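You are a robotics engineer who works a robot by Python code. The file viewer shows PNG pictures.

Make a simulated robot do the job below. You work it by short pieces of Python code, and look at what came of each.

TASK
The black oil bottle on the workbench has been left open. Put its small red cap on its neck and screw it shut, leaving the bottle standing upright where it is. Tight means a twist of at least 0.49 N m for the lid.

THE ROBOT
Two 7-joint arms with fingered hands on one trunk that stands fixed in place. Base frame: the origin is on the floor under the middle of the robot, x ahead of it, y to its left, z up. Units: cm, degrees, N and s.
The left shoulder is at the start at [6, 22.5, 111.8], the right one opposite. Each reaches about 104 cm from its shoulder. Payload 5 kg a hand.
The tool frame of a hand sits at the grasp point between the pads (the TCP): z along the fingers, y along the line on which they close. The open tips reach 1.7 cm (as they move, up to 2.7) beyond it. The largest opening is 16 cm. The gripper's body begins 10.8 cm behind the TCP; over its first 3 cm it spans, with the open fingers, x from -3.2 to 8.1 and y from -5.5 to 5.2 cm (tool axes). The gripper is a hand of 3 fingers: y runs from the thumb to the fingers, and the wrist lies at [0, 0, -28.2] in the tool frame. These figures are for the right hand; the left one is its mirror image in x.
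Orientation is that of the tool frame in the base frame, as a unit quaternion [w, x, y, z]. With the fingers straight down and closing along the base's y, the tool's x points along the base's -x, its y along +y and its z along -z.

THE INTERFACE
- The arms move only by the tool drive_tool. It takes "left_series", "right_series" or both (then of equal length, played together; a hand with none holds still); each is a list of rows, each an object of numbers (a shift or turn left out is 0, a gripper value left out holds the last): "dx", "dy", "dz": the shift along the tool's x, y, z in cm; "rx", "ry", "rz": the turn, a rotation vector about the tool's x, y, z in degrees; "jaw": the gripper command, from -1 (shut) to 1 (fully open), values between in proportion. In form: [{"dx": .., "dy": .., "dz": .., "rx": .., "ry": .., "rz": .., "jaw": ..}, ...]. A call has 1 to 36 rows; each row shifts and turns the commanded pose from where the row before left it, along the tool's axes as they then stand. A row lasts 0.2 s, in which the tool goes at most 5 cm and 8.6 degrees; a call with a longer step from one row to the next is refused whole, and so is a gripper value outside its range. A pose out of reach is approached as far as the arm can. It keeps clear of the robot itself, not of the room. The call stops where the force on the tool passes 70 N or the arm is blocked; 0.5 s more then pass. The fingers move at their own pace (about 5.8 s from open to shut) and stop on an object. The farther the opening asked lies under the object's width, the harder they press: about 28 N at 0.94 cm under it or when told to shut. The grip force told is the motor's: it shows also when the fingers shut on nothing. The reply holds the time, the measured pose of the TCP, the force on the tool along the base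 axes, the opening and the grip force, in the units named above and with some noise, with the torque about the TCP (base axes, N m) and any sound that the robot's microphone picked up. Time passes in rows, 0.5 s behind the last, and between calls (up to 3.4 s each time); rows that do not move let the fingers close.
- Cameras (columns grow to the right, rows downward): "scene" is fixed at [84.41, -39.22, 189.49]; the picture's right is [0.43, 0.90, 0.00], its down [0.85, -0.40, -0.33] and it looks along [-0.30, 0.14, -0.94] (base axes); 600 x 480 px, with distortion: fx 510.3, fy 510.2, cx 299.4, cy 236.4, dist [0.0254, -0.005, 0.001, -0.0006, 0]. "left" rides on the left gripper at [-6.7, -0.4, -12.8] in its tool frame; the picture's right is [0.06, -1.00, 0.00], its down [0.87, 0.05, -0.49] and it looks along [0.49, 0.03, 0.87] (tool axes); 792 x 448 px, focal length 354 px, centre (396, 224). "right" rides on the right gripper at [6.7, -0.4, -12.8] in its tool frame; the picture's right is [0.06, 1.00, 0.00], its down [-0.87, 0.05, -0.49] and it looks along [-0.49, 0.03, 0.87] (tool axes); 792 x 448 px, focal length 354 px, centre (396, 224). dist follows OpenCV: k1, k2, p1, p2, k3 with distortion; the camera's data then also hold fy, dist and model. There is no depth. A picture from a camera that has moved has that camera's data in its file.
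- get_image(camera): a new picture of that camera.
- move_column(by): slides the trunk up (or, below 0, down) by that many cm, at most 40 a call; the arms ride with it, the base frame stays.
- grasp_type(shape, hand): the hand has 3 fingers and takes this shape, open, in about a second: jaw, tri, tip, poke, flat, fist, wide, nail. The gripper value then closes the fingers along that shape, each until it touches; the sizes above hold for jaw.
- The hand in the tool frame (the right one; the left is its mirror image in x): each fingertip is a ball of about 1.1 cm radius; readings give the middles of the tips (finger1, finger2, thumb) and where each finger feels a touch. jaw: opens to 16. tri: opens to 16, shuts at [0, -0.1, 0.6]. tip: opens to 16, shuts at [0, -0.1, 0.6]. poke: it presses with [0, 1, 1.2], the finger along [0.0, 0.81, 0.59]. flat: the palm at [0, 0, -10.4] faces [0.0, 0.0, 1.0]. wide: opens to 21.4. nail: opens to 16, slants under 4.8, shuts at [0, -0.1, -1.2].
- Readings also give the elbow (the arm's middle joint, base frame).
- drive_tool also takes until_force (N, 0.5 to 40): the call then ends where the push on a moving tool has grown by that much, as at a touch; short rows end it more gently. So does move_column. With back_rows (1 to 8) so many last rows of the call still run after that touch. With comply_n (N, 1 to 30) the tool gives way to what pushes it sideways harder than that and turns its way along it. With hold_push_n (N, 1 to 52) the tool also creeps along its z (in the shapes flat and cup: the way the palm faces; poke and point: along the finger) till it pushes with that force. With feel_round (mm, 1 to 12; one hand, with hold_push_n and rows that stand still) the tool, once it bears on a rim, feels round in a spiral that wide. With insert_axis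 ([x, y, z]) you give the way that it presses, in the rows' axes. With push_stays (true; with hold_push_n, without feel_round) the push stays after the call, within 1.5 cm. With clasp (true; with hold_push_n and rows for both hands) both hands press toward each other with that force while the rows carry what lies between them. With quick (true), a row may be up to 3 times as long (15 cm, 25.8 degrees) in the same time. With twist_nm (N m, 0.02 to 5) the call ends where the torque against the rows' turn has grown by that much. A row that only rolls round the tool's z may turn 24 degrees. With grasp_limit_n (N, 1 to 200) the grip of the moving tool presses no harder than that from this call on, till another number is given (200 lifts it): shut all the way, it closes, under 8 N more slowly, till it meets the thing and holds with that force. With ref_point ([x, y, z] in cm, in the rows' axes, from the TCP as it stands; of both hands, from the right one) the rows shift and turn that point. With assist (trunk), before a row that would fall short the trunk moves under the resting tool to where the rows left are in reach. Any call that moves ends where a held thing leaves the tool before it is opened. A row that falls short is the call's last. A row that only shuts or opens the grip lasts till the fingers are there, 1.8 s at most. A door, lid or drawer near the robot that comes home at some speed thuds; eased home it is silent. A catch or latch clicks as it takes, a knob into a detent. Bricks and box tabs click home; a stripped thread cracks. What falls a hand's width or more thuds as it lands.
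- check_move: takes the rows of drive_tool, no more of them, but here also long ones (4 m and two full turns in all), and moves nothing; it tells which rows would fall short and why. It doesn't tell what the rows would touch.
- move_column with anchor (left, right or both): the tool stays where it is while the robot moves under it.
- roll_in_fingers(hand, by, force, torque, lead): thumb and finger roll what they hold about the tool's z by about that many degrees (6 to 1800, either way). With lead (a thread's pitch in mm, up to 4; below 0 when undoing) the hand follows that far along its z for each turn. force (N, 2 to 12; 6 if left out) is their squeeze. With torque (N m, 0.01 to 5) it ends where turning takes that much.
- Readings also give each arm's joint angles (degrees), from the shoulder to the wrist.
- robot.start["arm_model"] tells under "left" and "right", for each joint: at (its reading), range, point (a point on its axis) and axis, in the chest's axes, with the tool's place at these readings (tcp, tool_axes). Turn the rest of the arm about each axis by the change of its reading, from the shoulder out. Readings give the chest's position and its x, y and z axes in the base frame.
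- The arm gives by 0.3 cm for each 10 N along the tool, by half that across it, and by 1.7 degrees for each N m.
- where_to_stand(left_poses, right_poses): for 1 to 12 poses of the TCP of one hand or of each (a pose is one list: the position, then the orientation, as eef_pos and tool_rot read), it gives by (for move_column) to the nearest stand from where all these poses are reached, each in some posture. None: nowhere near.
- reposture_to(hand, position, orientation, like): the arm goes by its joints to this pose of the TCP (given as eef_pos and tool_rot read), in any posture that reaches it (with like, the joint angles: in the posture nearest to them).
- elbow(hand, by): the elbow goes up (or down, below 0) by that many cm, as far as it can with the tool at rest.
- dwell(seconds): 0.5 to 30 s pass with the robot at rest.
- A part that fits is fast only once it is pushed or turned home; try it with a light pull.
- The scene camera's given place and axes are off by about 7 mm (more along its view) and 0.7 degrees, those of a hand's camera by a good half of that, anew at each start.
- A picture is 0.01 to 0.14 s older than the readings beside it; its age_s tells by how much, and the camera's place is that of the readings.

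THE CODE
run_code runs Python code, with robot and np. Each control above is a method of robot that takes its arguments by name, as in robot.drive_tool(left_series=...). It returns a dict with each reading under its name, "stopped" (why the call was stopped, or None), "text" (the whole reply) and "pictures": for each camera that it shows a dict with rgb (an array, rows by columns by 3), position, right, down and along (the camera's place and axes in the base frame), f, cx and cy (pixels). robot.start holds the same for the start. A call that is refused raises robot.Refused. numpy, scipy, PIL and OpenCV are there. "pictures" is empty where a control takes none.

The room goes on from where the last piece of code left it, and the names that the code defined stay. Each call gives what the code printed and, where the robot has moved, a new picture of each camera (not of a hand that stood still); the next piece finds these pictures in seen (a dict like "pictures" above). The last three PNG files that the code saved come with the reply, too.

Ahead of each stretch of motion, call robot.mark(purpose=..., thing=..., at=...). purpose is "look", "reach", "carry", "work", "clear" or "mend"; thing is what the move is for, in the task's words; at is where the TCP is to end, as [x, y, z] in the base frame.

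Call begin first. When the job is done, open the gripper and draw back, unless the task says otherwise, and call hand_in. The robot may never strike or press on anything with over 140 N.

Request:
begin()

```text
The code runs in /workdir/runs/start0.
time_s: 0.0
left_eef_pos: [53.0, 4.5, 126.55]
left_tool_rot: [0.0, 0.0, 1.0, 0.0]
left_wrist_force: [-0.5, 0.3, -0.3]
left_moment: [0.02, -0.03, 0.01]
left_finger_gap: 16.05
left_grasp_force: 0.1
left_shape: jaw
left_fingertips: [[-1.5, 9.18, 0.63], [1.49, 9.13, 0.62], [0.0, -9.14, 0.53]]
left_joint angles: [-34.6, 25.9, -1.1, 70.6, -54.9, 116.2, 85.1]
left_elbow: [23.46, 23.25, 148.27]
right_eef_pos: [37.05, -38.33, 125.03]
right_tool_rot: [0.0, -0.001, 1.0, 0.0]
right_wrist_force: [-0.1, -0.3, -0.4]
right_moment: [0.0, -0.01, 0.03]
right_finger_gap: 16.01
right_grasp_force: 0.0
right_shape: jaw
right_fingertips: [[1.49, 8.98, 0.66], [-1.48, 9.06, 0.68], [0.0, -9.16, 0.45]]
right_joint angles: [-1.1, -11.7, -1.7, 101.2, -55.9, 109.8, -126.1]
right_elbow: [1.89, -36.11, 149.51]
trunk travel left (down, up): [-50.6, 8.4]
chest position: [0.01, 0.07, 111.76]
chest axes: [[1.0, -0.0002, 0.0], [0.0002, 1.0, 0.0001], [0.0, -0.0001, 1.0]]
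at 0 s; pictures: scene, right, left
```

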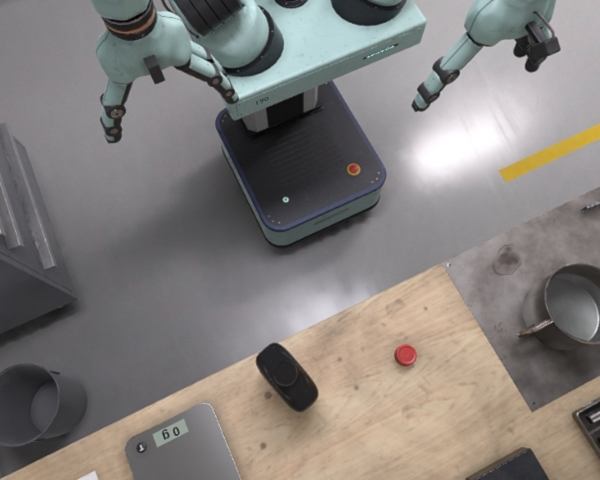

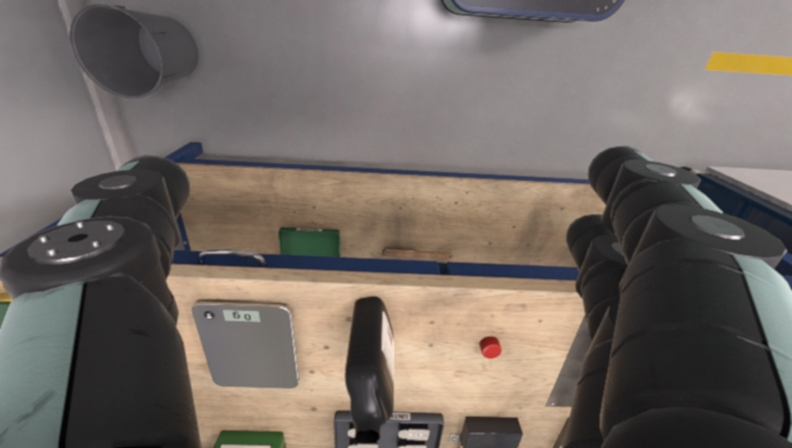

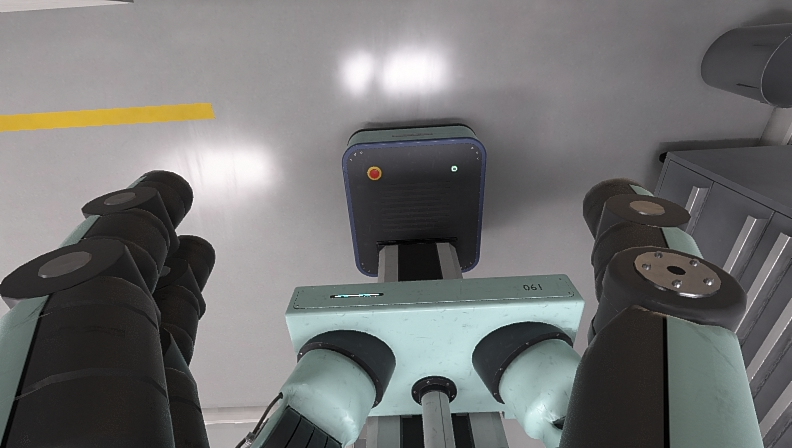

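```python
from PIL import Image
import cv2, json
S=robot.start
print(S.keys())
for k,p in S['pictures'].items():
    print(k,{a:(b if a!='rgb' else b.shape) for a,b in p.items()})
print(S['arm_model'])
def crop(p,box,name,s=5):
    im=Image.fromarray(np.asarray(p['rgb']).astype(np.uint8)).crop(box)
    im=im.resize((im.width*s,im.height*s),Image.BICUBIC); im.save(name)
P0=S['pictures']
crop(P0['scene'],(230,310,450,440),'a.png',5)
crop(P0['right'],(320,270,530,448),'b.png',5)
```

```text
dict_keys(['stopped', 'text', 'time_s', 'left_eef_pos', 'left_tool_rot', 'left_wrist_force', 'left_moment', 'left_finger_gap', 'left_grasp_force', 'left_shape', 'left_fingertips', 'left_joint angles', 'left_elbow', 'right_eef_pos', 'right_tool_rot', 'right_wrist_force', 'right_moment', 'right_finger_gap', 'right_grasp_force', 'right_shape', 'right_fingertips', 'right_joint angles', 'right_elbow', 'trunk travel left (down, up)', 'chest position', 'chest axes', 'pictures', 'arm_model'])
scene {'position': array([ 84.41, -39.22, 189.49]), 'right': array([0.4279, 0.9038, 0.    ]), 'down': array([ 0.8533, -0.404 , -0.3295]), 'along': array([-0.2978,  0.141 , -0.9442]), 'f': 510.3, 'cx': 299.4, 'cy': 236.4, 'fy': 510.2, 'dist': array([ 0.0254, -0.005 ,  0.001 , -0.0006,  0.    ]), 'model': 'radial', 'age_s': 0.032, 'rgb': (480, 600, 3)}
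right {'position': array([ 30.39, -38.78, 137.72]), 'right': array([-0.0624,  0.9981,  0.0014]), 'down': array([0.8688, 0.0537, 0.4921]), 'along': array([ 0.4912,  0.0319, -0.8705]), 'f': 353.9, 'cx': 396.0, 'cy': 224.0, 'age_s': 0.016, 'rgb': (448, 792, 3)}
left {'position': array([ 59.63,   4.3 , 139.35]), 'right': array([-6.080e-02, -9.981e-01, -6.000e-04]), 'down': array([-0.8697,  0.0527,  0.4907]), 'along': array([-0.4898,  0.0304, -0.8713]), 'f': 353.9, 'cx': 396.0, 'cy': 224.0, 'age_s': 0.035, 'rgb': (448, 792, 3)}
{'left': {'at': [-34.59, 25.94, -1.1, 70.63, -54.95, 116.18, 85.05], 'range': [[-129.0, 129.0], [-84.0, 118.0], [-147.0, 147.0], [2.0, 147.0], [-164.0, 164.0], [-164.0, 164.0], [-172.0, 172.0]], 'point': [[6.0, 16.63, -16.04], [5.99, 22.49, 0.01], [10.33, 23.4, 11.21], [23.38, 23.12, 36.42], [33.1, 17.91, 41.06], [52.99, 4.58, 43.0], [52.99, 4.58, 36.0]], 'axis': [[0.0, 0.343, 0.9394], [0.5677, 0.7733, -0.2823], [-0.3601, -0.0751, -0.9299], [0.5534, 0.7852, -0.2778], [-0.828, 0.5549, -0.0808], [-0.0746, 0.8628, 0.5], [0.0, 0.0002, 1.0]], 'slides': [False, False, False, False, False, False, False], 'tcp': [52.99, 4.57, 14.82], 'tool_axes': [[-1.0, 0.0001, 0.0], [0.0001, 1.0, -0.0002], [0.0, -0.0002, -1.0]]}, 'right': {'at': [-1.13, -11.66, -1.75, 101.19, -55.85, 109.82, -126.13], 'range': [[-129.0, 129.0], [-84.0, 118.0], [-147.0, 147.0], [2.0, 147.0], [-164.0, 164.0], [-164.0, 164.0], [-172.0, 172.0]], 'point': [[6.0, -16.62, -16.03], [5.99, -22.47, 0.01], [3.56, -26.57, 11.08], [1.69, -36.42, 37.63], [12.96, -37.92, 41.33], [36.99, -38.21, 41.43], [36.99, -38.21, 34.43]], 'axis': [[0.0, 0.3428, -0.9394], [-0.0198, 0.9392, 0.3428], [-0.2021, -0.3395, 0.9187], [0.0101, 0.9372, 0.3486], [0.9999, -0.0123, 0.0042], [0.5109, 0.6992, -0.5001], [0.0001, 0.0,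 -1.0]], 'slides': [False, False, False, False, False, False, False], 'tcp': [36.99, -38.21, 13.25], 'tool_axes': [[-1.0, 0.0004, -0.0001], [0.0004, 1.0, 0.0], [0.0001, 0.0, -1.0]]}}
at 0 s; pictures: a.png, b.png
```

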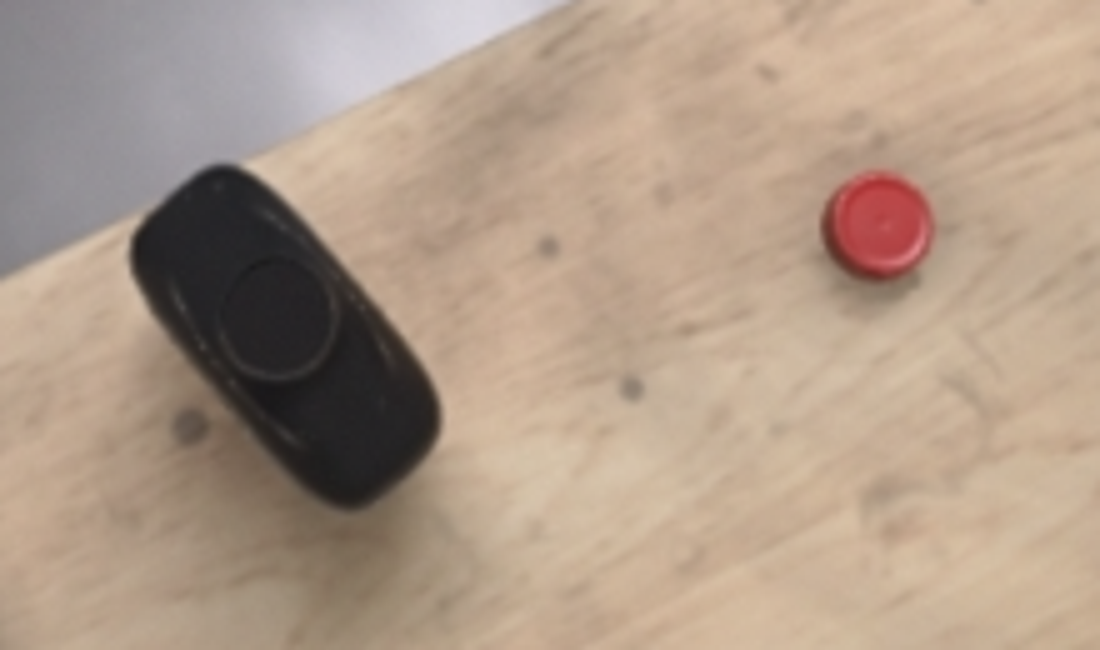

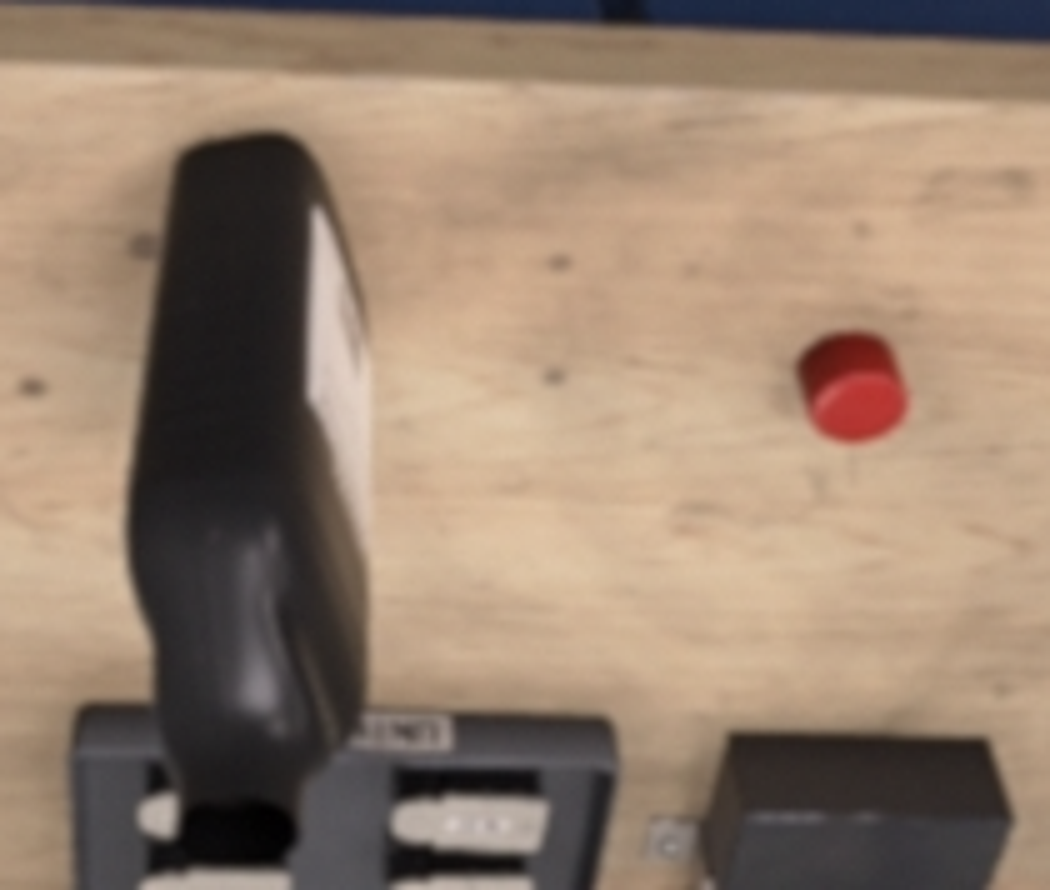

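```python
def ray(p,u,v):
    if 'dist' in p:
        K=np.array([[p['f'],0,p['cx']],[0,p['fy'],p['cy']],[0,0,1]])
        x,y=cv2.undistortPoints(np.array([[[u,v]]],float),K,np.array(p['dist']))[0,0]
    else:
        x,y=(u-p['cx'])/p['f'],(v-p['cy'])/p['f']
    d=p['along']+x*p['right']+y*p['down']
    return np.array(p['position'],float),d/np.linalg.norm(d)
def proj(p,X):
    X=np.atleast_2d(X)-p['position']
    c=np.stack([X@p['right'],X@p['down'],X@p['along']],1)
    if 'dist' in p:
        K=np.array([[p['f'],0,p['cx']],[0,p['fy'],p['cy']],[0,0,1]])
        return cv2.projectPoints(c,np.zeros(3),np.zeros(3),K,np.array(p['dist']))[0][:,0]
    return np.stack([p['cx']+p['f']*c[:,0]/c[:,2],p['cy']+p['f']*c[:,1]/c[:,2]],1)
def tri(rs):
    A=np.zeros((3,3));b=np.zeros(3)
    for o,d in rs:
        M=np.eye(3)-np.outer(d,d);A+=M;b+=M@o
    X=np.linalg.solve(A,b)
    return X,[np.linalg.norm(np.cross(X-o,d)) for o,d in rs]
def atz(p,u,v,z):
    o,d=ray(p,u,v);return o+d*(z-o[2])/d[2]
np.set_printoptions(precision=2,suppress=True)
sc,rc=P0['scene'],P0['right']
for n,a,b in [('k1',(339.6,359),(431.6,322.4)),('k2',(356,387.6),(430.6,345.2)),('k3',(268,395.4),(348.6,319)),('cap',(406.4,354.4),(491.4,351.2)),('neck',(285.4,373.6),(367.6,436))]:
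    print(n,tri([ray(sc,a[0]-.5,a[1]-.5),ray(rc,b[0]-.5,b[1]-.5)]))
def crop(p,box,name,s=5,g=1.0):
    a=np.asarray(p['rgb']).astype(float)/255
    a=(a**g*255).astype(np.uint8)
    im=Image.fromarray(a).crop(box)
    im=im.resize((im.width*s,im.height*s),Image.BICUBIC); im.save(name)
crop(sc,(245,335,330,420),'a.png',10,0.5)
crop(rc,(330,285,410,448),'b.png',7,0.5)
crop(sc,(385,335,425,375),'c.png',20,1)
```

```text
k1 (array([ 78.49, -28.53,  89.05]), [np.float64(0.5781941460068275), np.float64(0.5781941460068163)])
k2 (array([ 84.49, -28.09,  89.11]), [np.float64(0.5520512532060096), np.float64(0.5520512532060218)])
k3 (array([ 78.56, -43.86,  89.07]), [np.float64(0.7681232642781531), np.float64(0.7681232642781615)])
cap (array([ 83.26, -16.85,  91.03]), [np.float64(0.4542480528976679), np.float64(0.45424805289766734)])
neck (array([ 78.14, -39.13, 110.62]), [np.float64(0.4767677808485611), np.float64(0.4767677808485738)])
at 0 s; pictures: a.png, b.png, c.png
```

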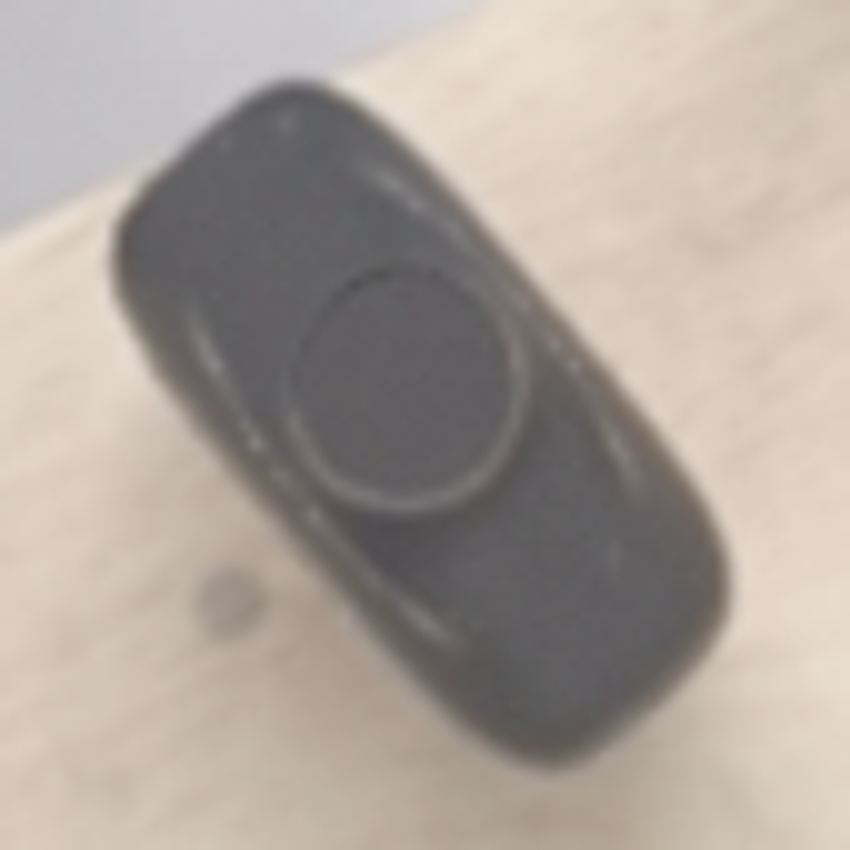

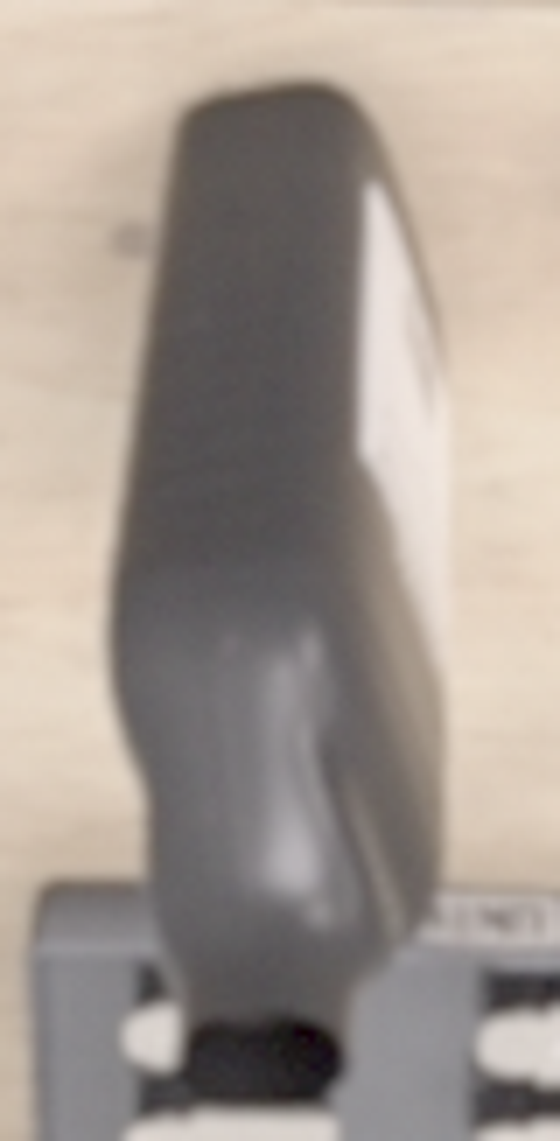

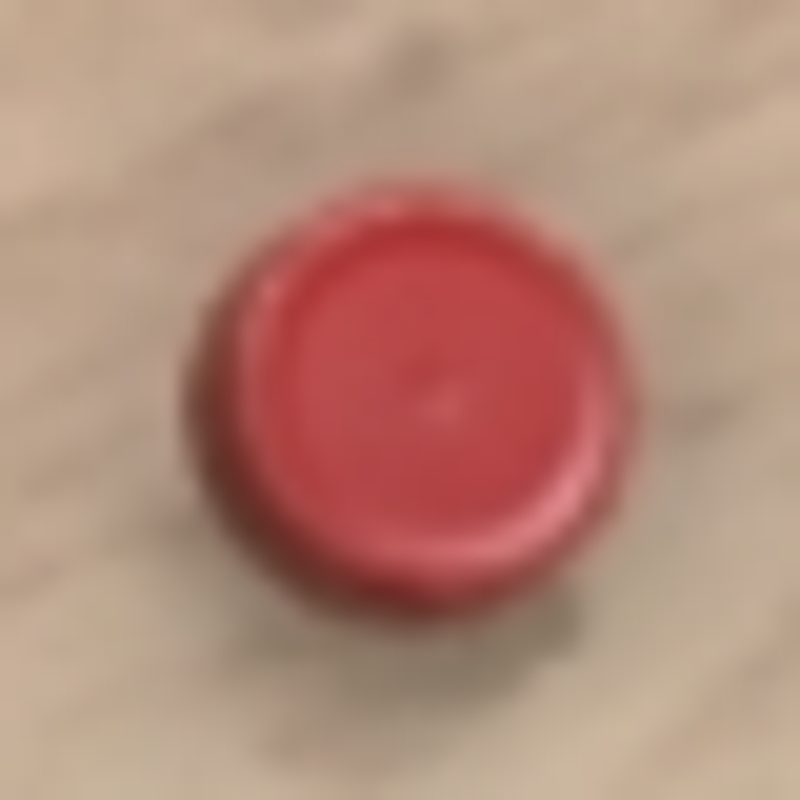

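```python
from scipy.spatial.transform import Rotation as Rot, Slerp
def q2R(q): return Rot.from_quat([q[1],q[2],q[3],q[0]])
def R2q(R):
    x,y,z,w=R.as_quat(); return [float(w),float(x),float(y),float(z)]
RD=q2R([0,0,1,0])
def Rz(a): return Rot.from_euler('z',a,degrees=True)
def Ry(a): return Rot.from_euler('y',a,degrees=True)
def Rx(a): return Rot.from_euler('x',a,degrees=True)
def pose(p,R): return [float(v) for v in p]+R2q(R)
outl=[(112,255),(135,200),(200,132),(260,87),(300,77),(350,97),(450,190),(560,320),(670,460),(725,560),(728,620),(690,685),(610,755),(550,772),(480,740),(350,610),(230,470),(140,340)]
O=np.array([atz(sc,245+u/10-.5,335+v/10-.5,103) for u,v in outl]);print(O[:,:2])
print(cv2.minAreaRect(O[:,:2].astype(np.float32)))
for nm,p in [('cap',[83.3,-16.9,91.0]),('neck',[78.1,-39.1,112.0])]:
    for t in [0,1,2,3,4,5,6,8,10]:
        r=robot.where_to_stand(right_poses=[pose(p,Ry(-t)*RD)])
        print(nm,t,r['text'][:200])
for h in ['left','right']:
    R=q2R(S[h+'_tool_rot']); T=R.apply(S[h+'_fingertips'])+S[h+'_eef_pos']; print(h,proj(sc,T),proj(P0[h],T))
```

```text
[[ 73.58 -42.08]
 [ 72.94 -41.38]
 [ 72.39 -39.95]
 [ 72.14 -38.75]
 [ 72.28 -38.08]
 [ 72.94 -37.46]
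 [ 75.03 -36.59]
 [ 77.7  -35.84]
 [ 80.46 -35.16]
 [ 82.24 -35.03]
 [ 83.09 -35.4 ]
 [ 83.72 -36.38]
 [ 84.13 -38.  ]
 [ 83.95 -38.98]
 [ 83.03 -39.78]
 [ 80.34 -40.84]
 [ 77.53 -41.71]
 [ 75.03 -42.21]]
((78.18024444580078, -38.612937927246094), (11.880875587463379, 5.6046953201293945), 15.766443252563477)
cap 0 by: None
cap 1 by: None
cap 2 by: None
cap 3 by: None
cap 4 by: None
cap 5 by: None
cap 6 by: None
cap 8 by: None
cap 10 by: None
neck 0 by: None
neck 1 by: None
neck 2 by: None
neck 3 by: None
neck 4 by: None
neck 5 by: None
neck 6 by: None
neck 8 by: None
neck 10 by: None
left [[534.72  62.14]
 [523.24  47.27]
 [422.23  99.51]] [[175.3  184.11]
 [200.56 245.48]
 [622.41 193.78]]
right [[220.12  76.41]
 [228.29  91.42]
 [107.81 128.3 ]] [[618.07 185.13]
 [595.24 245.94]
 [172.29 196.26]]
at 0 s; pictures: scene
```

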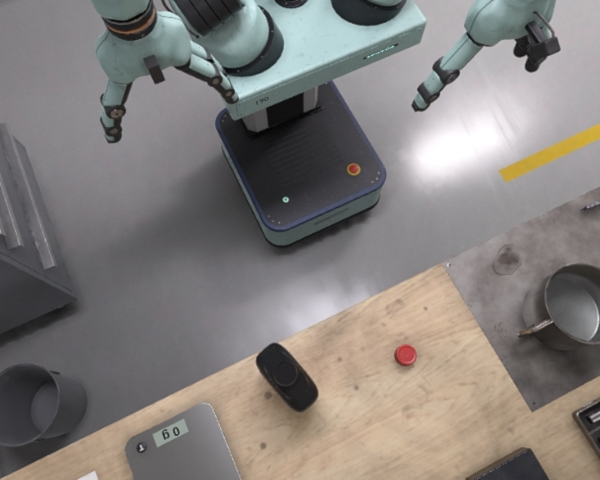

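```python
for nm,p in [('cap',[83.3,-16.9,91.0]),('neck',[78.1,-39.1,112.0])]:
    for t in [12,15,20,25,30]:
        r=robot.where_to_stand(right_poses=[pose(p,Ry(-t)*RD)])
        print(nm,t,r['text'][:200])
for x in [70,72,74,76,78,80]:
    print(x,robot.where_to_stand(right_poses=[pose([x,-16.9,91],RD)])['text'],robot.where_to_stand(right_poses=[pose([x-4,-39.1,112],RD)])['text'])
def rowto(p0,R0,p1,R1,jaw=None):
    d=R0.inv().apply(np.array(p1,float)-np.array(p0,float)); rv=(R0.inv()*R1).as_rotvec(degrees=True)
    r=dict(dx=float(d[0]),dy=float(d[1]),dz=float(d[2]),rx=float(rv[0]),ry=float(rv[1]),rz=float(rv[2]))
    if jaw is not None: r['jaw']=float(jaw)
    return r
pr,Rr=np.array(S['right_eef_pos']),q2R(S['right_tool_rot'])
for p,t in [([83.3,-16.9,91.0],0),([83.3,-16.9,91.0],8),([78.1,-39.1,112.0],0),([78.1,-39.1,112.0],8)]:
    print(robot.check_move(right_series=[rowto(pr,Rr,p,Ry(-t)*RD)])['text'])
```

```text
cap 12 by: 0.0
cap 15 by: 0.0
cap 20 by: 0.0
cap 25 by: 0.0
cap 30 by: 0.0
neck 12 by: None
neck 15 by: None
neck 20 by: 0.0
neck 25 by: 0.0
neck 30 by: 0.0
70 by: 0.0 by: 0.0
72 by: 0.0 by: 0.0
74 by: 0.0 by: 0.0
76 by: 0.0 by: None
78 by: None by: None
80 by: None by: None
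right hand would fall short: row 1 (row 1: the arm is stretched; short by 2.5 cm and 0.0 degrees; no clear posture reaches the last pose from here; it does with the tool turned by [0.0, -15.0, 0.0] degrees about the base axes; with assist the robot looks for a place from which the rows are in reach)
right fingertips at the last pose, as now bent (base frame): [[81.8, -7.9, 90.3], [84.8, -7.9, 90.3], [83.3, -26.1, 90.5]]
every row is in reach
right fingertips at the last pose, as now bent (base frame): [[81.9, -7.9, 90.1], [84.9, -7.9, 90.5], [83.4, -26.1, 90.5]]
right hand would fall short: row 1 (row 1: the arm is stretched; short by 4.4 cm and 0.0 degrees; no clear posture reaches the last pose from here; it does with the tool turned by [0.0, -30.0, 0.0] degrees about the base axes; with assist the robot looks for a place from which the rows are in reach)
right fingertips at the last pose, as now bent (base frame): [[76.6, -30.1, 111.3], [79.6, -30.1, 111.3], [78.0, -48.3, 111.5]]
every row is in reach
right fingertips at the last pose, as now bent (base frame): [[76.7, -30.1, 111.1], [79.7, -30.1, 111.5], [78.1, -48.3, 111.5]]
at 0 s; pictures: scene
```

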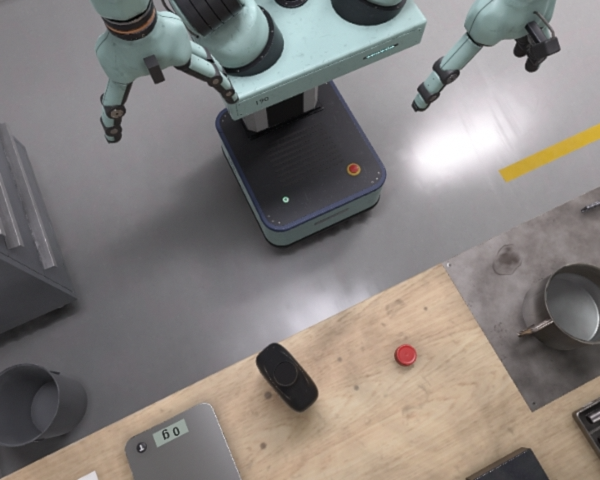

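```python
robot.mark(purpose="reach",thing="small red cap",at=[83.3,-16.9,91.2])
st=robot.move_column(by=8.3)
print(st['text'])
def cur(h): return np.array(st[h+'_eef_pos'],float),q2R(st[h+'_tool_rot'])
pr,Rr=cur('right')
for p,ts in [([83.3,-16.9,91.2],[0,2,3,4,5]),([78.1,-39.1,112.0],[0,1,2,3]),([78.1,-39.1,118.0],[0,2,4,6,8,10])]:
  for t in ts:
    print(p,t,robot.check_move(right_series=[rowto(pr,Rr,p,Ry(-t)*RD)])['text'][:110])
```

```text
time_s: 1.6
left_eef_pos: [53.09, 4.48, 134.89]
left_tool_rot: [-0.001, 0.0, 1.0, 0.0]
left_wrist_force: [-0.4, 1.4, 0.4]
left_moment: [0.0, 0.03, -0.01]
left_finger_gap: 16.05
left_grasp_force: 0.0
left_shape: jaw
left_fingertips: [[-1.5, 9.18, 0.63], [1.49, 9.13, 0.62], [0.0, -9.14, 0.53]]
left_joint angles: [-34.4, 26.0, -0.8, 70.7, -55.0, 116.1, 85.2]
left_elbow: [23.62, 23.18, 156.51]
right_eef_pos: [36.92, -38.24, 133.26]
right_tool_rot: [0.0, 0.0, 1.0, 0.0]
right_wrist_force: [-0.1, -0.7, 0.3]
right_moment: [0.02, -0.03, 0.01]
right_finger_gap: 16.01
right_grasp_force: 0.0
right_shape: jaw
right_fingertips: [[1.49, 8.97, 0.61], [-1.54, 9.07, 0.51], [0.0, -9.16, 0.45]]
right_joint angles: [-1.0, -11.7, -1.7, 101.3, -55.8, 109.7, -126.0]
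right_elbow: [1.72, -36.32, 157.72]
trunk travel left (down, up): [-58.9, 0.1]
chest position: [0.07, 0.04, 120.18]
chest axes: [[1.0, 0.0, -0.0003], [0.0, 1.0, 0.0001], [0.0003, -0.0001, 1.0]]
[83.3, -16.9, 91.2] 0 right hand would fall short: row 1 (row 1: the arm is stretched; short by 2.2 cm and 0.0 degrees; no clear pos
[83.3, -16.9, 91.2] 2 right hand would fall short: row 1 (row 1: the arm is stretched; short by 0.9 cm and 0.0 degrees; no clear pos
[83.3, -16.9, 91.2] 3 every row is in reach
right fingertips at the last pose, as now bent (base frame): [[81.9, -7.9, 90.6], [84.9,
[83.3, -16.9, 91.2] 4 every row is in reach
right fingertips at the last pose, as now bent (base frame): [[81.9, -7.9, 90.6], [84.9,
[83.3, -16.9, 91.2] 5 every row is in reach
right fingertips at the last pose, as now bent (base frame): [[82.0, -7.9, 90.6], [84.9,
[78.1, -39.1, 112.0] 0 right hand would fall short: row 1 (row 1: the arm is stretched; short by 1.0 cm and 0.0 degrees; no clear pos
[78.1, -39.1, 112.0] 1 right hand would fall short: row 1 (row 1: the arm is stretched; short by 0.5 cm and 0.0 degrees; no clear pos
[78.1, -39.1, 112.0] 2 every row is in reach
right fingertips at the last pose, as now bent (base frame): [[76.7, -30.1, 111.4], [79.
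[78.1, -39.1, 112.0] 3 every row is in reach
right fingertips at the last pose, as now bent (base frame): [[76.7, -30.1, 111.4], [79.
[78.1, -39.1, 118.0] 0 right hand would fall short: row 1 (row 1: the arm is stretched; short by 3.5 cm and 0.0 degrees; no clear pos
[78.1, -39.1, 118.0] 2 right hand would fall short: row 1 (row 1: the arm is stretched; short by 2.3 cm and 0.0 degrees; no clear pos
[78.1, -39.1, 118.0] 4 right hand would fall short: row 1 (row 1: the arm is stretched; short by 1.1 cm and 0.0 degrees; no clear pos
[78.1, -39.1, 118.0] 6 every row is in reach
right fingertips at the last pose, as now bent (base frame): [[76.8, -30.1, 117.3], [79.
[78.1, -39.1, 118.0] 8 every row is in reach
right fingertips at the last pose, as now bent (base frame): [[76.8, -30.1, 117.3], [79.
[78.1, -39.1, 118.0] 10 every row is in reach
right fingertips at the last pose, as now bent (base frame): [[76.8, -30.1, 117.2], [79.
at 2 s; pictures: scene, right, left
```

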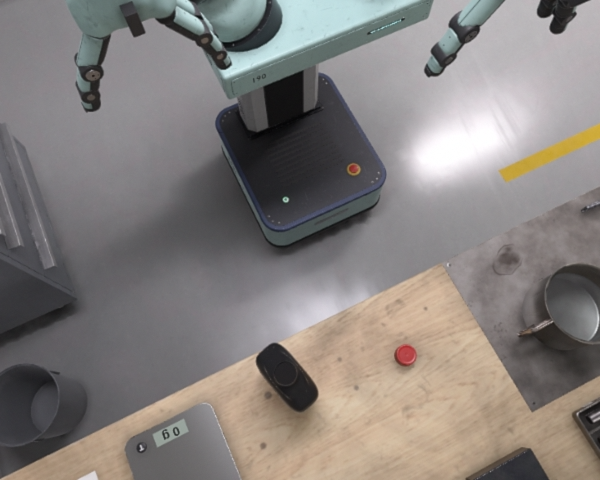

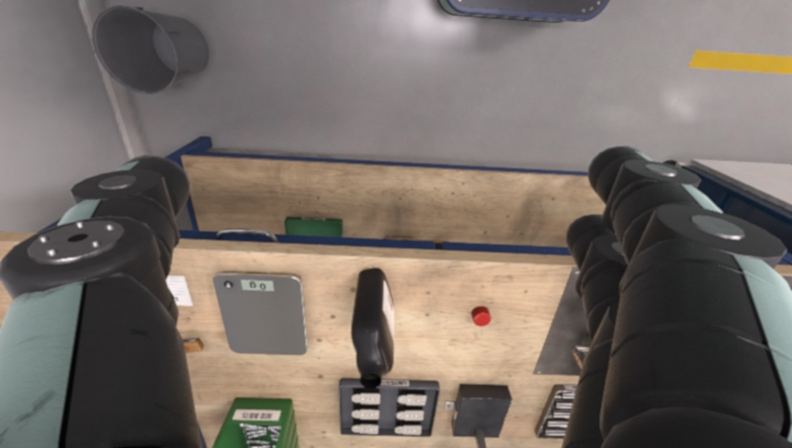

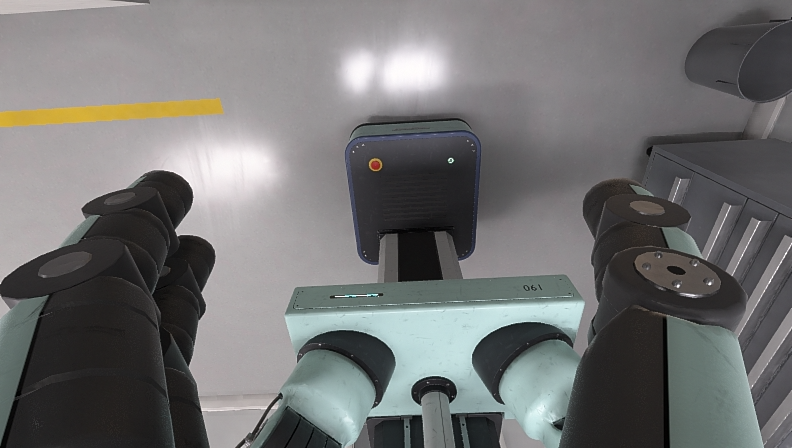

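```python
from scipy.interpolate import CubicSpline
LOG=[('right',P0['right'],S),('right',seen['right'],st)]
LOGL=[('left',P0['left'],S),('left',seen['left'],st)]
LOGS=[(P0['scene'],S),(seen['scene'],st)]
def path(p0,R0,wps,n,ease=(True,True)):
    Ps=np.array([p0]+[w[0] for w in wps],float); Rs=Rot.concatenate([R0]+[w[1] for w in wps])
    seg=[max(np.linalg.norm(Ps[i+1]-Ps[i])/5,np.degrees((Rs[i].inv()*Rs[i+1]).magnitude())/8.6,1e-4) for i in range(len(wps))]
    s=np.r_[0,np.cumsum(seg)];s/=s[-1]
    v=np.ones(n);k=min(3,n//3)
    for i in range(k):
        if ease[0]: v[i]=(i+1)/(k+1)
        if ease[1]: v[-1-i]=(i+1)/(k+1)
    t=np.clip(np.cumsum(v)/v.sum(),0,1)
    cs=CubicSpline(s,Ps,bc_type='natural'); sl=Slerp(s,Rs)
    return [(cs(x),sl(x)) for x in t]
def rows(p0,R0,pts,jaw=None):
    out=[]
    for p,R in pts:
        out.append(rowto(p0,R0,p,R,jaw)); p0,R0=p,R
    return out
def plan(h,wps,n,jaw=None,ease=(True,True)):
    p0,R0=cur(h); return rows(p0,R0,path(p0,R0,wps,n,ease),jaw)
def J(g): return g/8-1
def show(st,hs=('right',)):
    print('stopped:',st['stopped'])
    for l in st['text'].split('\n'):
        if any(l.startswith(h) for h in hs) or not l.startswith(('left_','right_','chest axes')): print(l)
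Rcap=Ry(-8)*RD
pr,Rr=cur('right')
mid=np.array([68.0,-21.0,114.0]); pre=np.array([82.0,-16.9,99.0])
r1=plan('right',[(mid,Ry(-6)*RD)],13,J(6.6))
r2=rows(mid,Ry(-6)*RD,path(mid,Ry(-6)*RD,[(pre,Rcap)],9))
c=robot.check_move(right_series=r1+r2);print(c['text'])
if 'every row is in reach' in c['text']:
    robot.mark(purpose="reach",thing="small red cap",at=[83.3,-16.9,91.2])
    st=robot.drive_tool(right_series=r1);show(st)
    print(st['pictures'].keys())
```

```text
every row is in reach
right fingertips at the last pose, as now bent (base frame): [[80.7, -8.0, 98.3], [83.7, -8.0, 98.7], [82.2, -26.2, 98.6]]
stopped: None
time_s: 4.7
right_eef_pos: [68.04, -21.18, 114.11]
right_tool_rot: [0.053, -0.002, 0.999, 0.0]
right_wrist_force: [0.1, -0.3, 0.5]
right_moment: [0.02, 0.0, 0.0]
right_finger_gap: 6.59
right_grasp_force: 0.1
right_shape: jaw
right_fingertips: [[1.56, 4.3, 0.65], [-1.42, 4.36, 0.64], [-0.04, -4.52, 0.52]]
right_joint angles: [-7.1, 34.4, 2.4, 79.7, -46.0, 76.8, -93.7]
right_elbow: [31.76, -30.03, 150.28]
right joints allow a turn about the tool's z of: [330.0, -80.0]
trunk travel left (down, up): [-58.9, 0.1]
chest position: [0.05, 0.04, 120.18]
dict_keys([])
at 5 s; pictures: scene, right
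```

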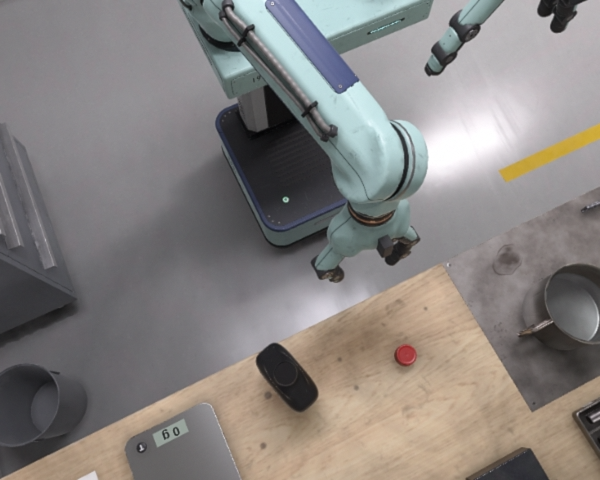

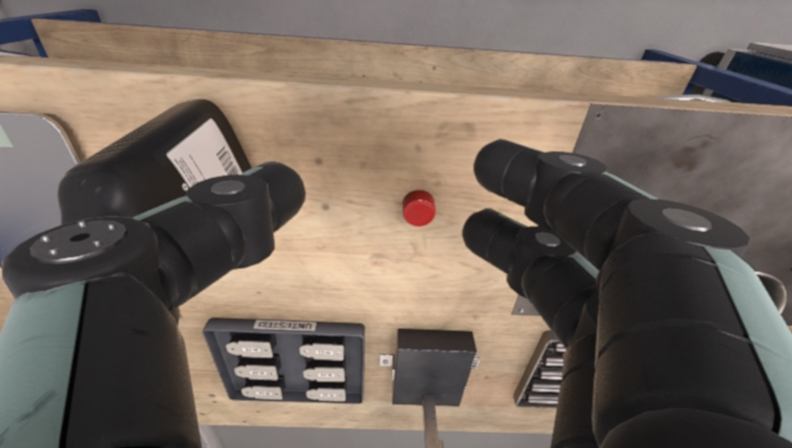

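```python
LOG.append(('right',seen['right'],st));LOGS.append((seen['scene'],st))
from scipy.optimize import least_squares
from scipy import ndimage as ndi
def redcontour(p,up=4):
    a=np.asarray(p['rgb']).astype(np.float32)
    a=cv2.resize(a,None,fx=up,fy=up,interpolation=cv2.INTER_CUBIC)
    m=((a[...,0]-a[...,1])/(a[...,0]+a[...,1]+10)>0.2)&(a[...,1]<a[...,2]*1.22+3)&(a[...,0]>45)
    cs,_=cv2.findContours(m.astype(np.uint8),cv2.RETR_EXTERNAL,cv2.CHAIN_APPROX_NONE)
    c=max(cs,key=cv2.contourArea)[:,0].astype(float)
    return (c+.5)/up-.5
ang=np.linspace(0,2*np.pi,180,endpoint=False)
def ring(c,r,z): return np.stack([c[0]+r*np.cos(ang),c[1]+r*np.sin(ang),np.full_like(ang,z)],1)
D=np.stack([np.cos(ang[::10]),np.sin(ang[::10])],1)
def capres(x,views):
    out=[]
    for p,c in views:
        uv=proj(p,np.r_[ring(x[:2],x[3],x[2]),ring(x[:2],x[3],x[2]+x[4])])
        out+=list((uv@D.T).max(0)-(c@D.T).max(0))
    return np.array(out)
V=[(l[1],redcontour(l[1])) for l in LOG]
f=least_squares(capres,[83.3,-16.9,89,1.95,2.2],args=(V,));print(f.x,np.std(f.fun))
p=seen['right'];pr,Rr=cur('right');print(proj(p,Rr.apply(st['right_fingertips'])+pr))
print(atz(sc,406.4-.5,354.4-.5,f.x[2]+f.x[4]))
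crop(p,(230,120,560,290),'a.png',4,0.7)
crop(LOG[1][1],(330,260,510,400),'b.png',6,0.6)
```

```text
[ 82.51 -17.62  90.1    1.92   1.77] 0.6586946761229993
[[503.31 177.2 ]
 [490.67 239.98]
 [286.   202.32]]
[ 83.19 -16.59  91.87]
at 5 s; pictures: a.png, b.png
```

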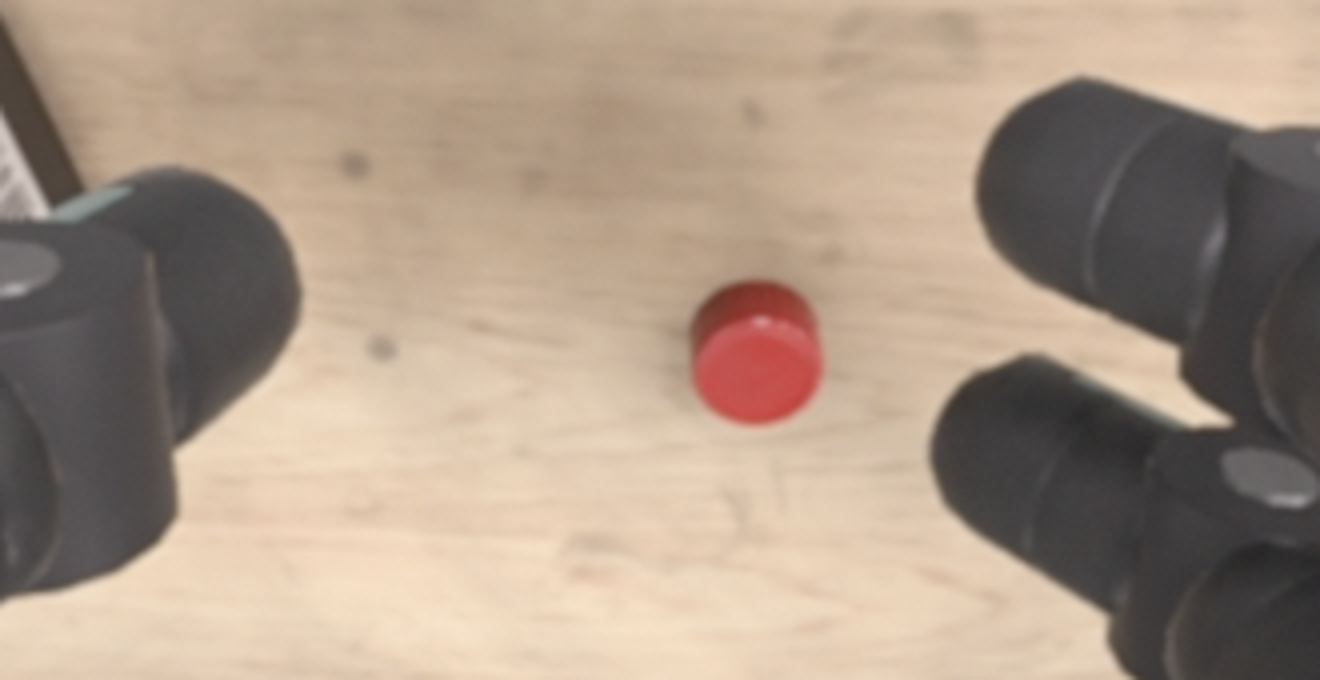

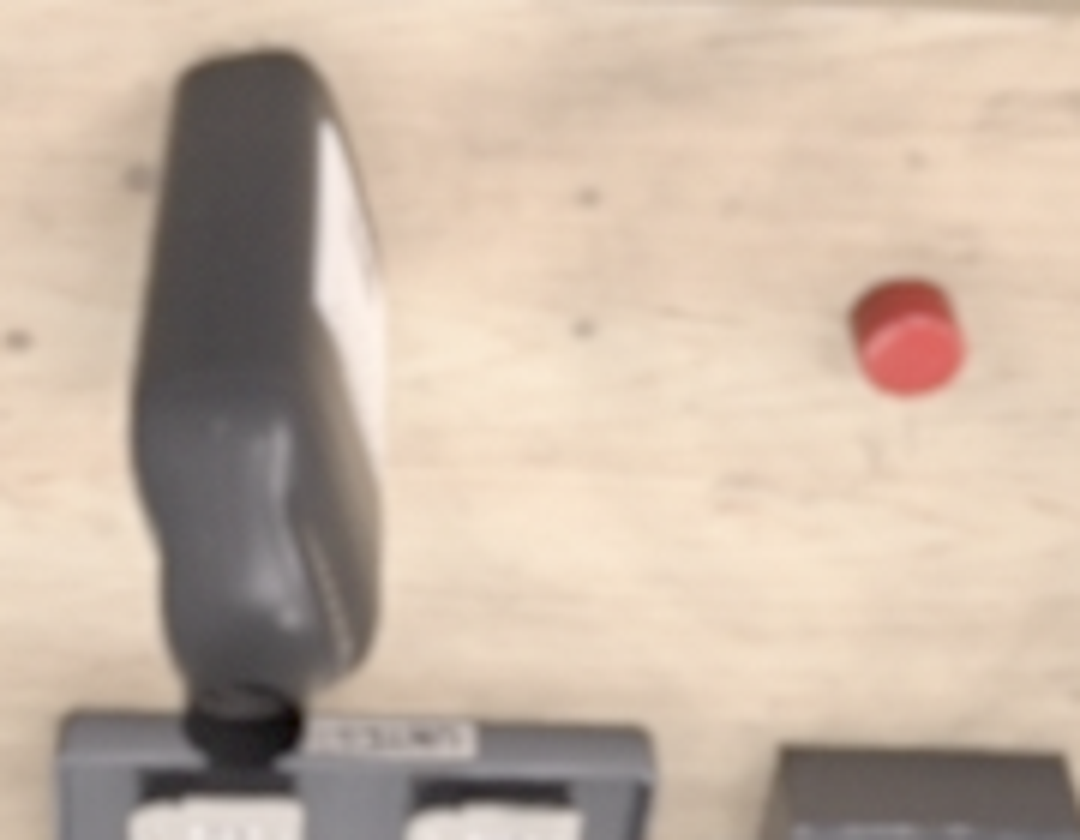

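```python
pre=np.array([82.2,-17.6,97.5])
st=robot.drive_tool(right_series=plan('right',[(pre,Rcap)],9,J(6.6)));show(st)
```

```text
stopped: None
time_s: 7.0
right_eef_pos: [82.18, -17.48, 97.35]
right_tool_rot: [0.068, 0.001, 0.998, 0.0]
right_wrist_force: [-0.3, -0.5, -0.8]
right_moment: [0.01, 0.0, 0.01]
right_finger_gap: 6.59
right_grasp_force: 0.0
right_shape: jaw
right_fingertips: [[1.56, 4.3, 0.65], [-1.42, 4.36, 0.64], [-0.04, -4.52, 0.52]]
right_joint angles: [-4.5, 66.4, 1.6, 45.1, -45.9, 75.8, -97.3]
right_elbow: [44.46, -23.65, 132.96]
right joints allow a turn about the tool's z of: [300.0, -80.0]
trunk travel left (down, up): [-58.9, 0.1]
chest position: [0.04, 0.05, 120.18]
at 7 s; pictures: scene, right
```

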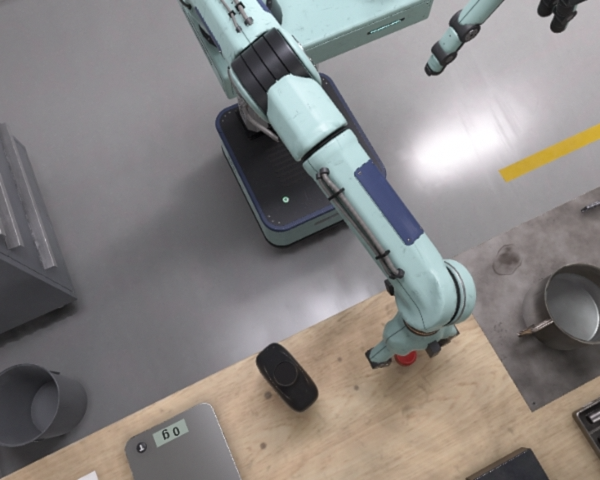

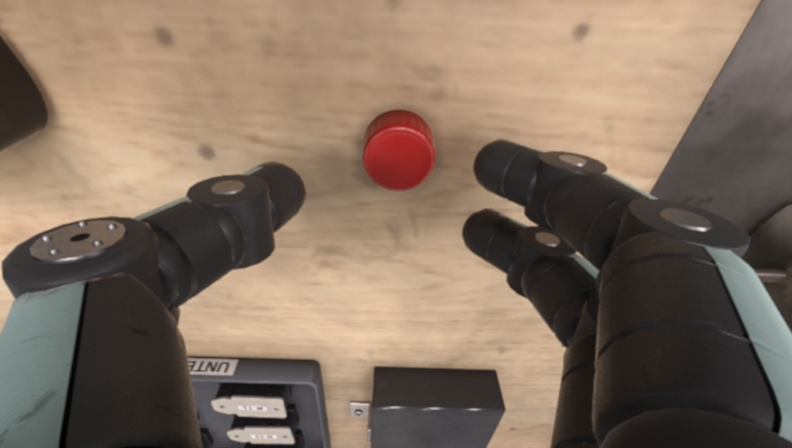

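```python
LOG.append(('right',seen['right'],st));LOGS.append((seen['scene'],st))
def avgpic(cam,n=4):
    ps=[robot.get_image(camera=cam) for _ in range(n)]
    q=dict(ps[0]['pictures'][cam])
    for k in ['rgb','position','right','down','along']:
        q[k]=np.mean([np.asarray(x['pictures'][cam][k],float) for x in ps],0)
    return q,ps
def ortho(p,z,x0=68,x1=112,y0=-62,y1=4,res=0.1):
    xs=np.arange(x0,x1,res);ys=np.arange(y0,y1,res)
    X,Y=np.meshgrid(xs,ys,indexing='ij')
    uv=proj(p,np.stack([X.ravel(),Y.ravel(),np.full(X.size,float(z))],1)).reshape(X.shape+(2,)).astype(np.float32)
    return cv2.remap(np.asarray(p['rgb']).astype(np.float32),uv[...,0],uv[...,1],cv2.INTER_CUBIC)
ims=[ortho(p,89.8) for p in [l[1] for l in LOG]+[sc]]
Image.fromarray(np.clip(np.vstack([np.hstack([ims[0],ims[2]]),np.hstack([ims[3],ims[4]])]),0,255).astype(np.uint8)).save('a.png')
crop(seen['right'],(230,90,560,290),'b.png',4,0.7)
for l in LOG:
    R=q2R(l[2]['right_tool_rot']);p=l[1]
    print(R.inv().apply(p['position']-l[2]['right_eef_pos']),np.round(R.inv().apply([p['right'],p['along']]),4).tolist())
```

```text
[  6.66  -0.44 -12.69] [[0.0604, 0.9982, -0.0014], [-0.4913, 0.0309, 0.8705]]
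[  6.54  -0.5  -12.85] [[0.0619, 0.9981, 0.0003], [-0.4914, 0.0302, 0.8705]]
[  6.64  -0.36 -12.73] [[0.0611, 0.9982, -0.0006], [-0.4891, 0.0305, 0.8716]]
[  6.57  -0.5  -12.75] [[0.0607, 0.9982, 0.0], [-0.4898, 0.0297, 0.8714]]
at 7 s; pictures: a.png, b.png
```

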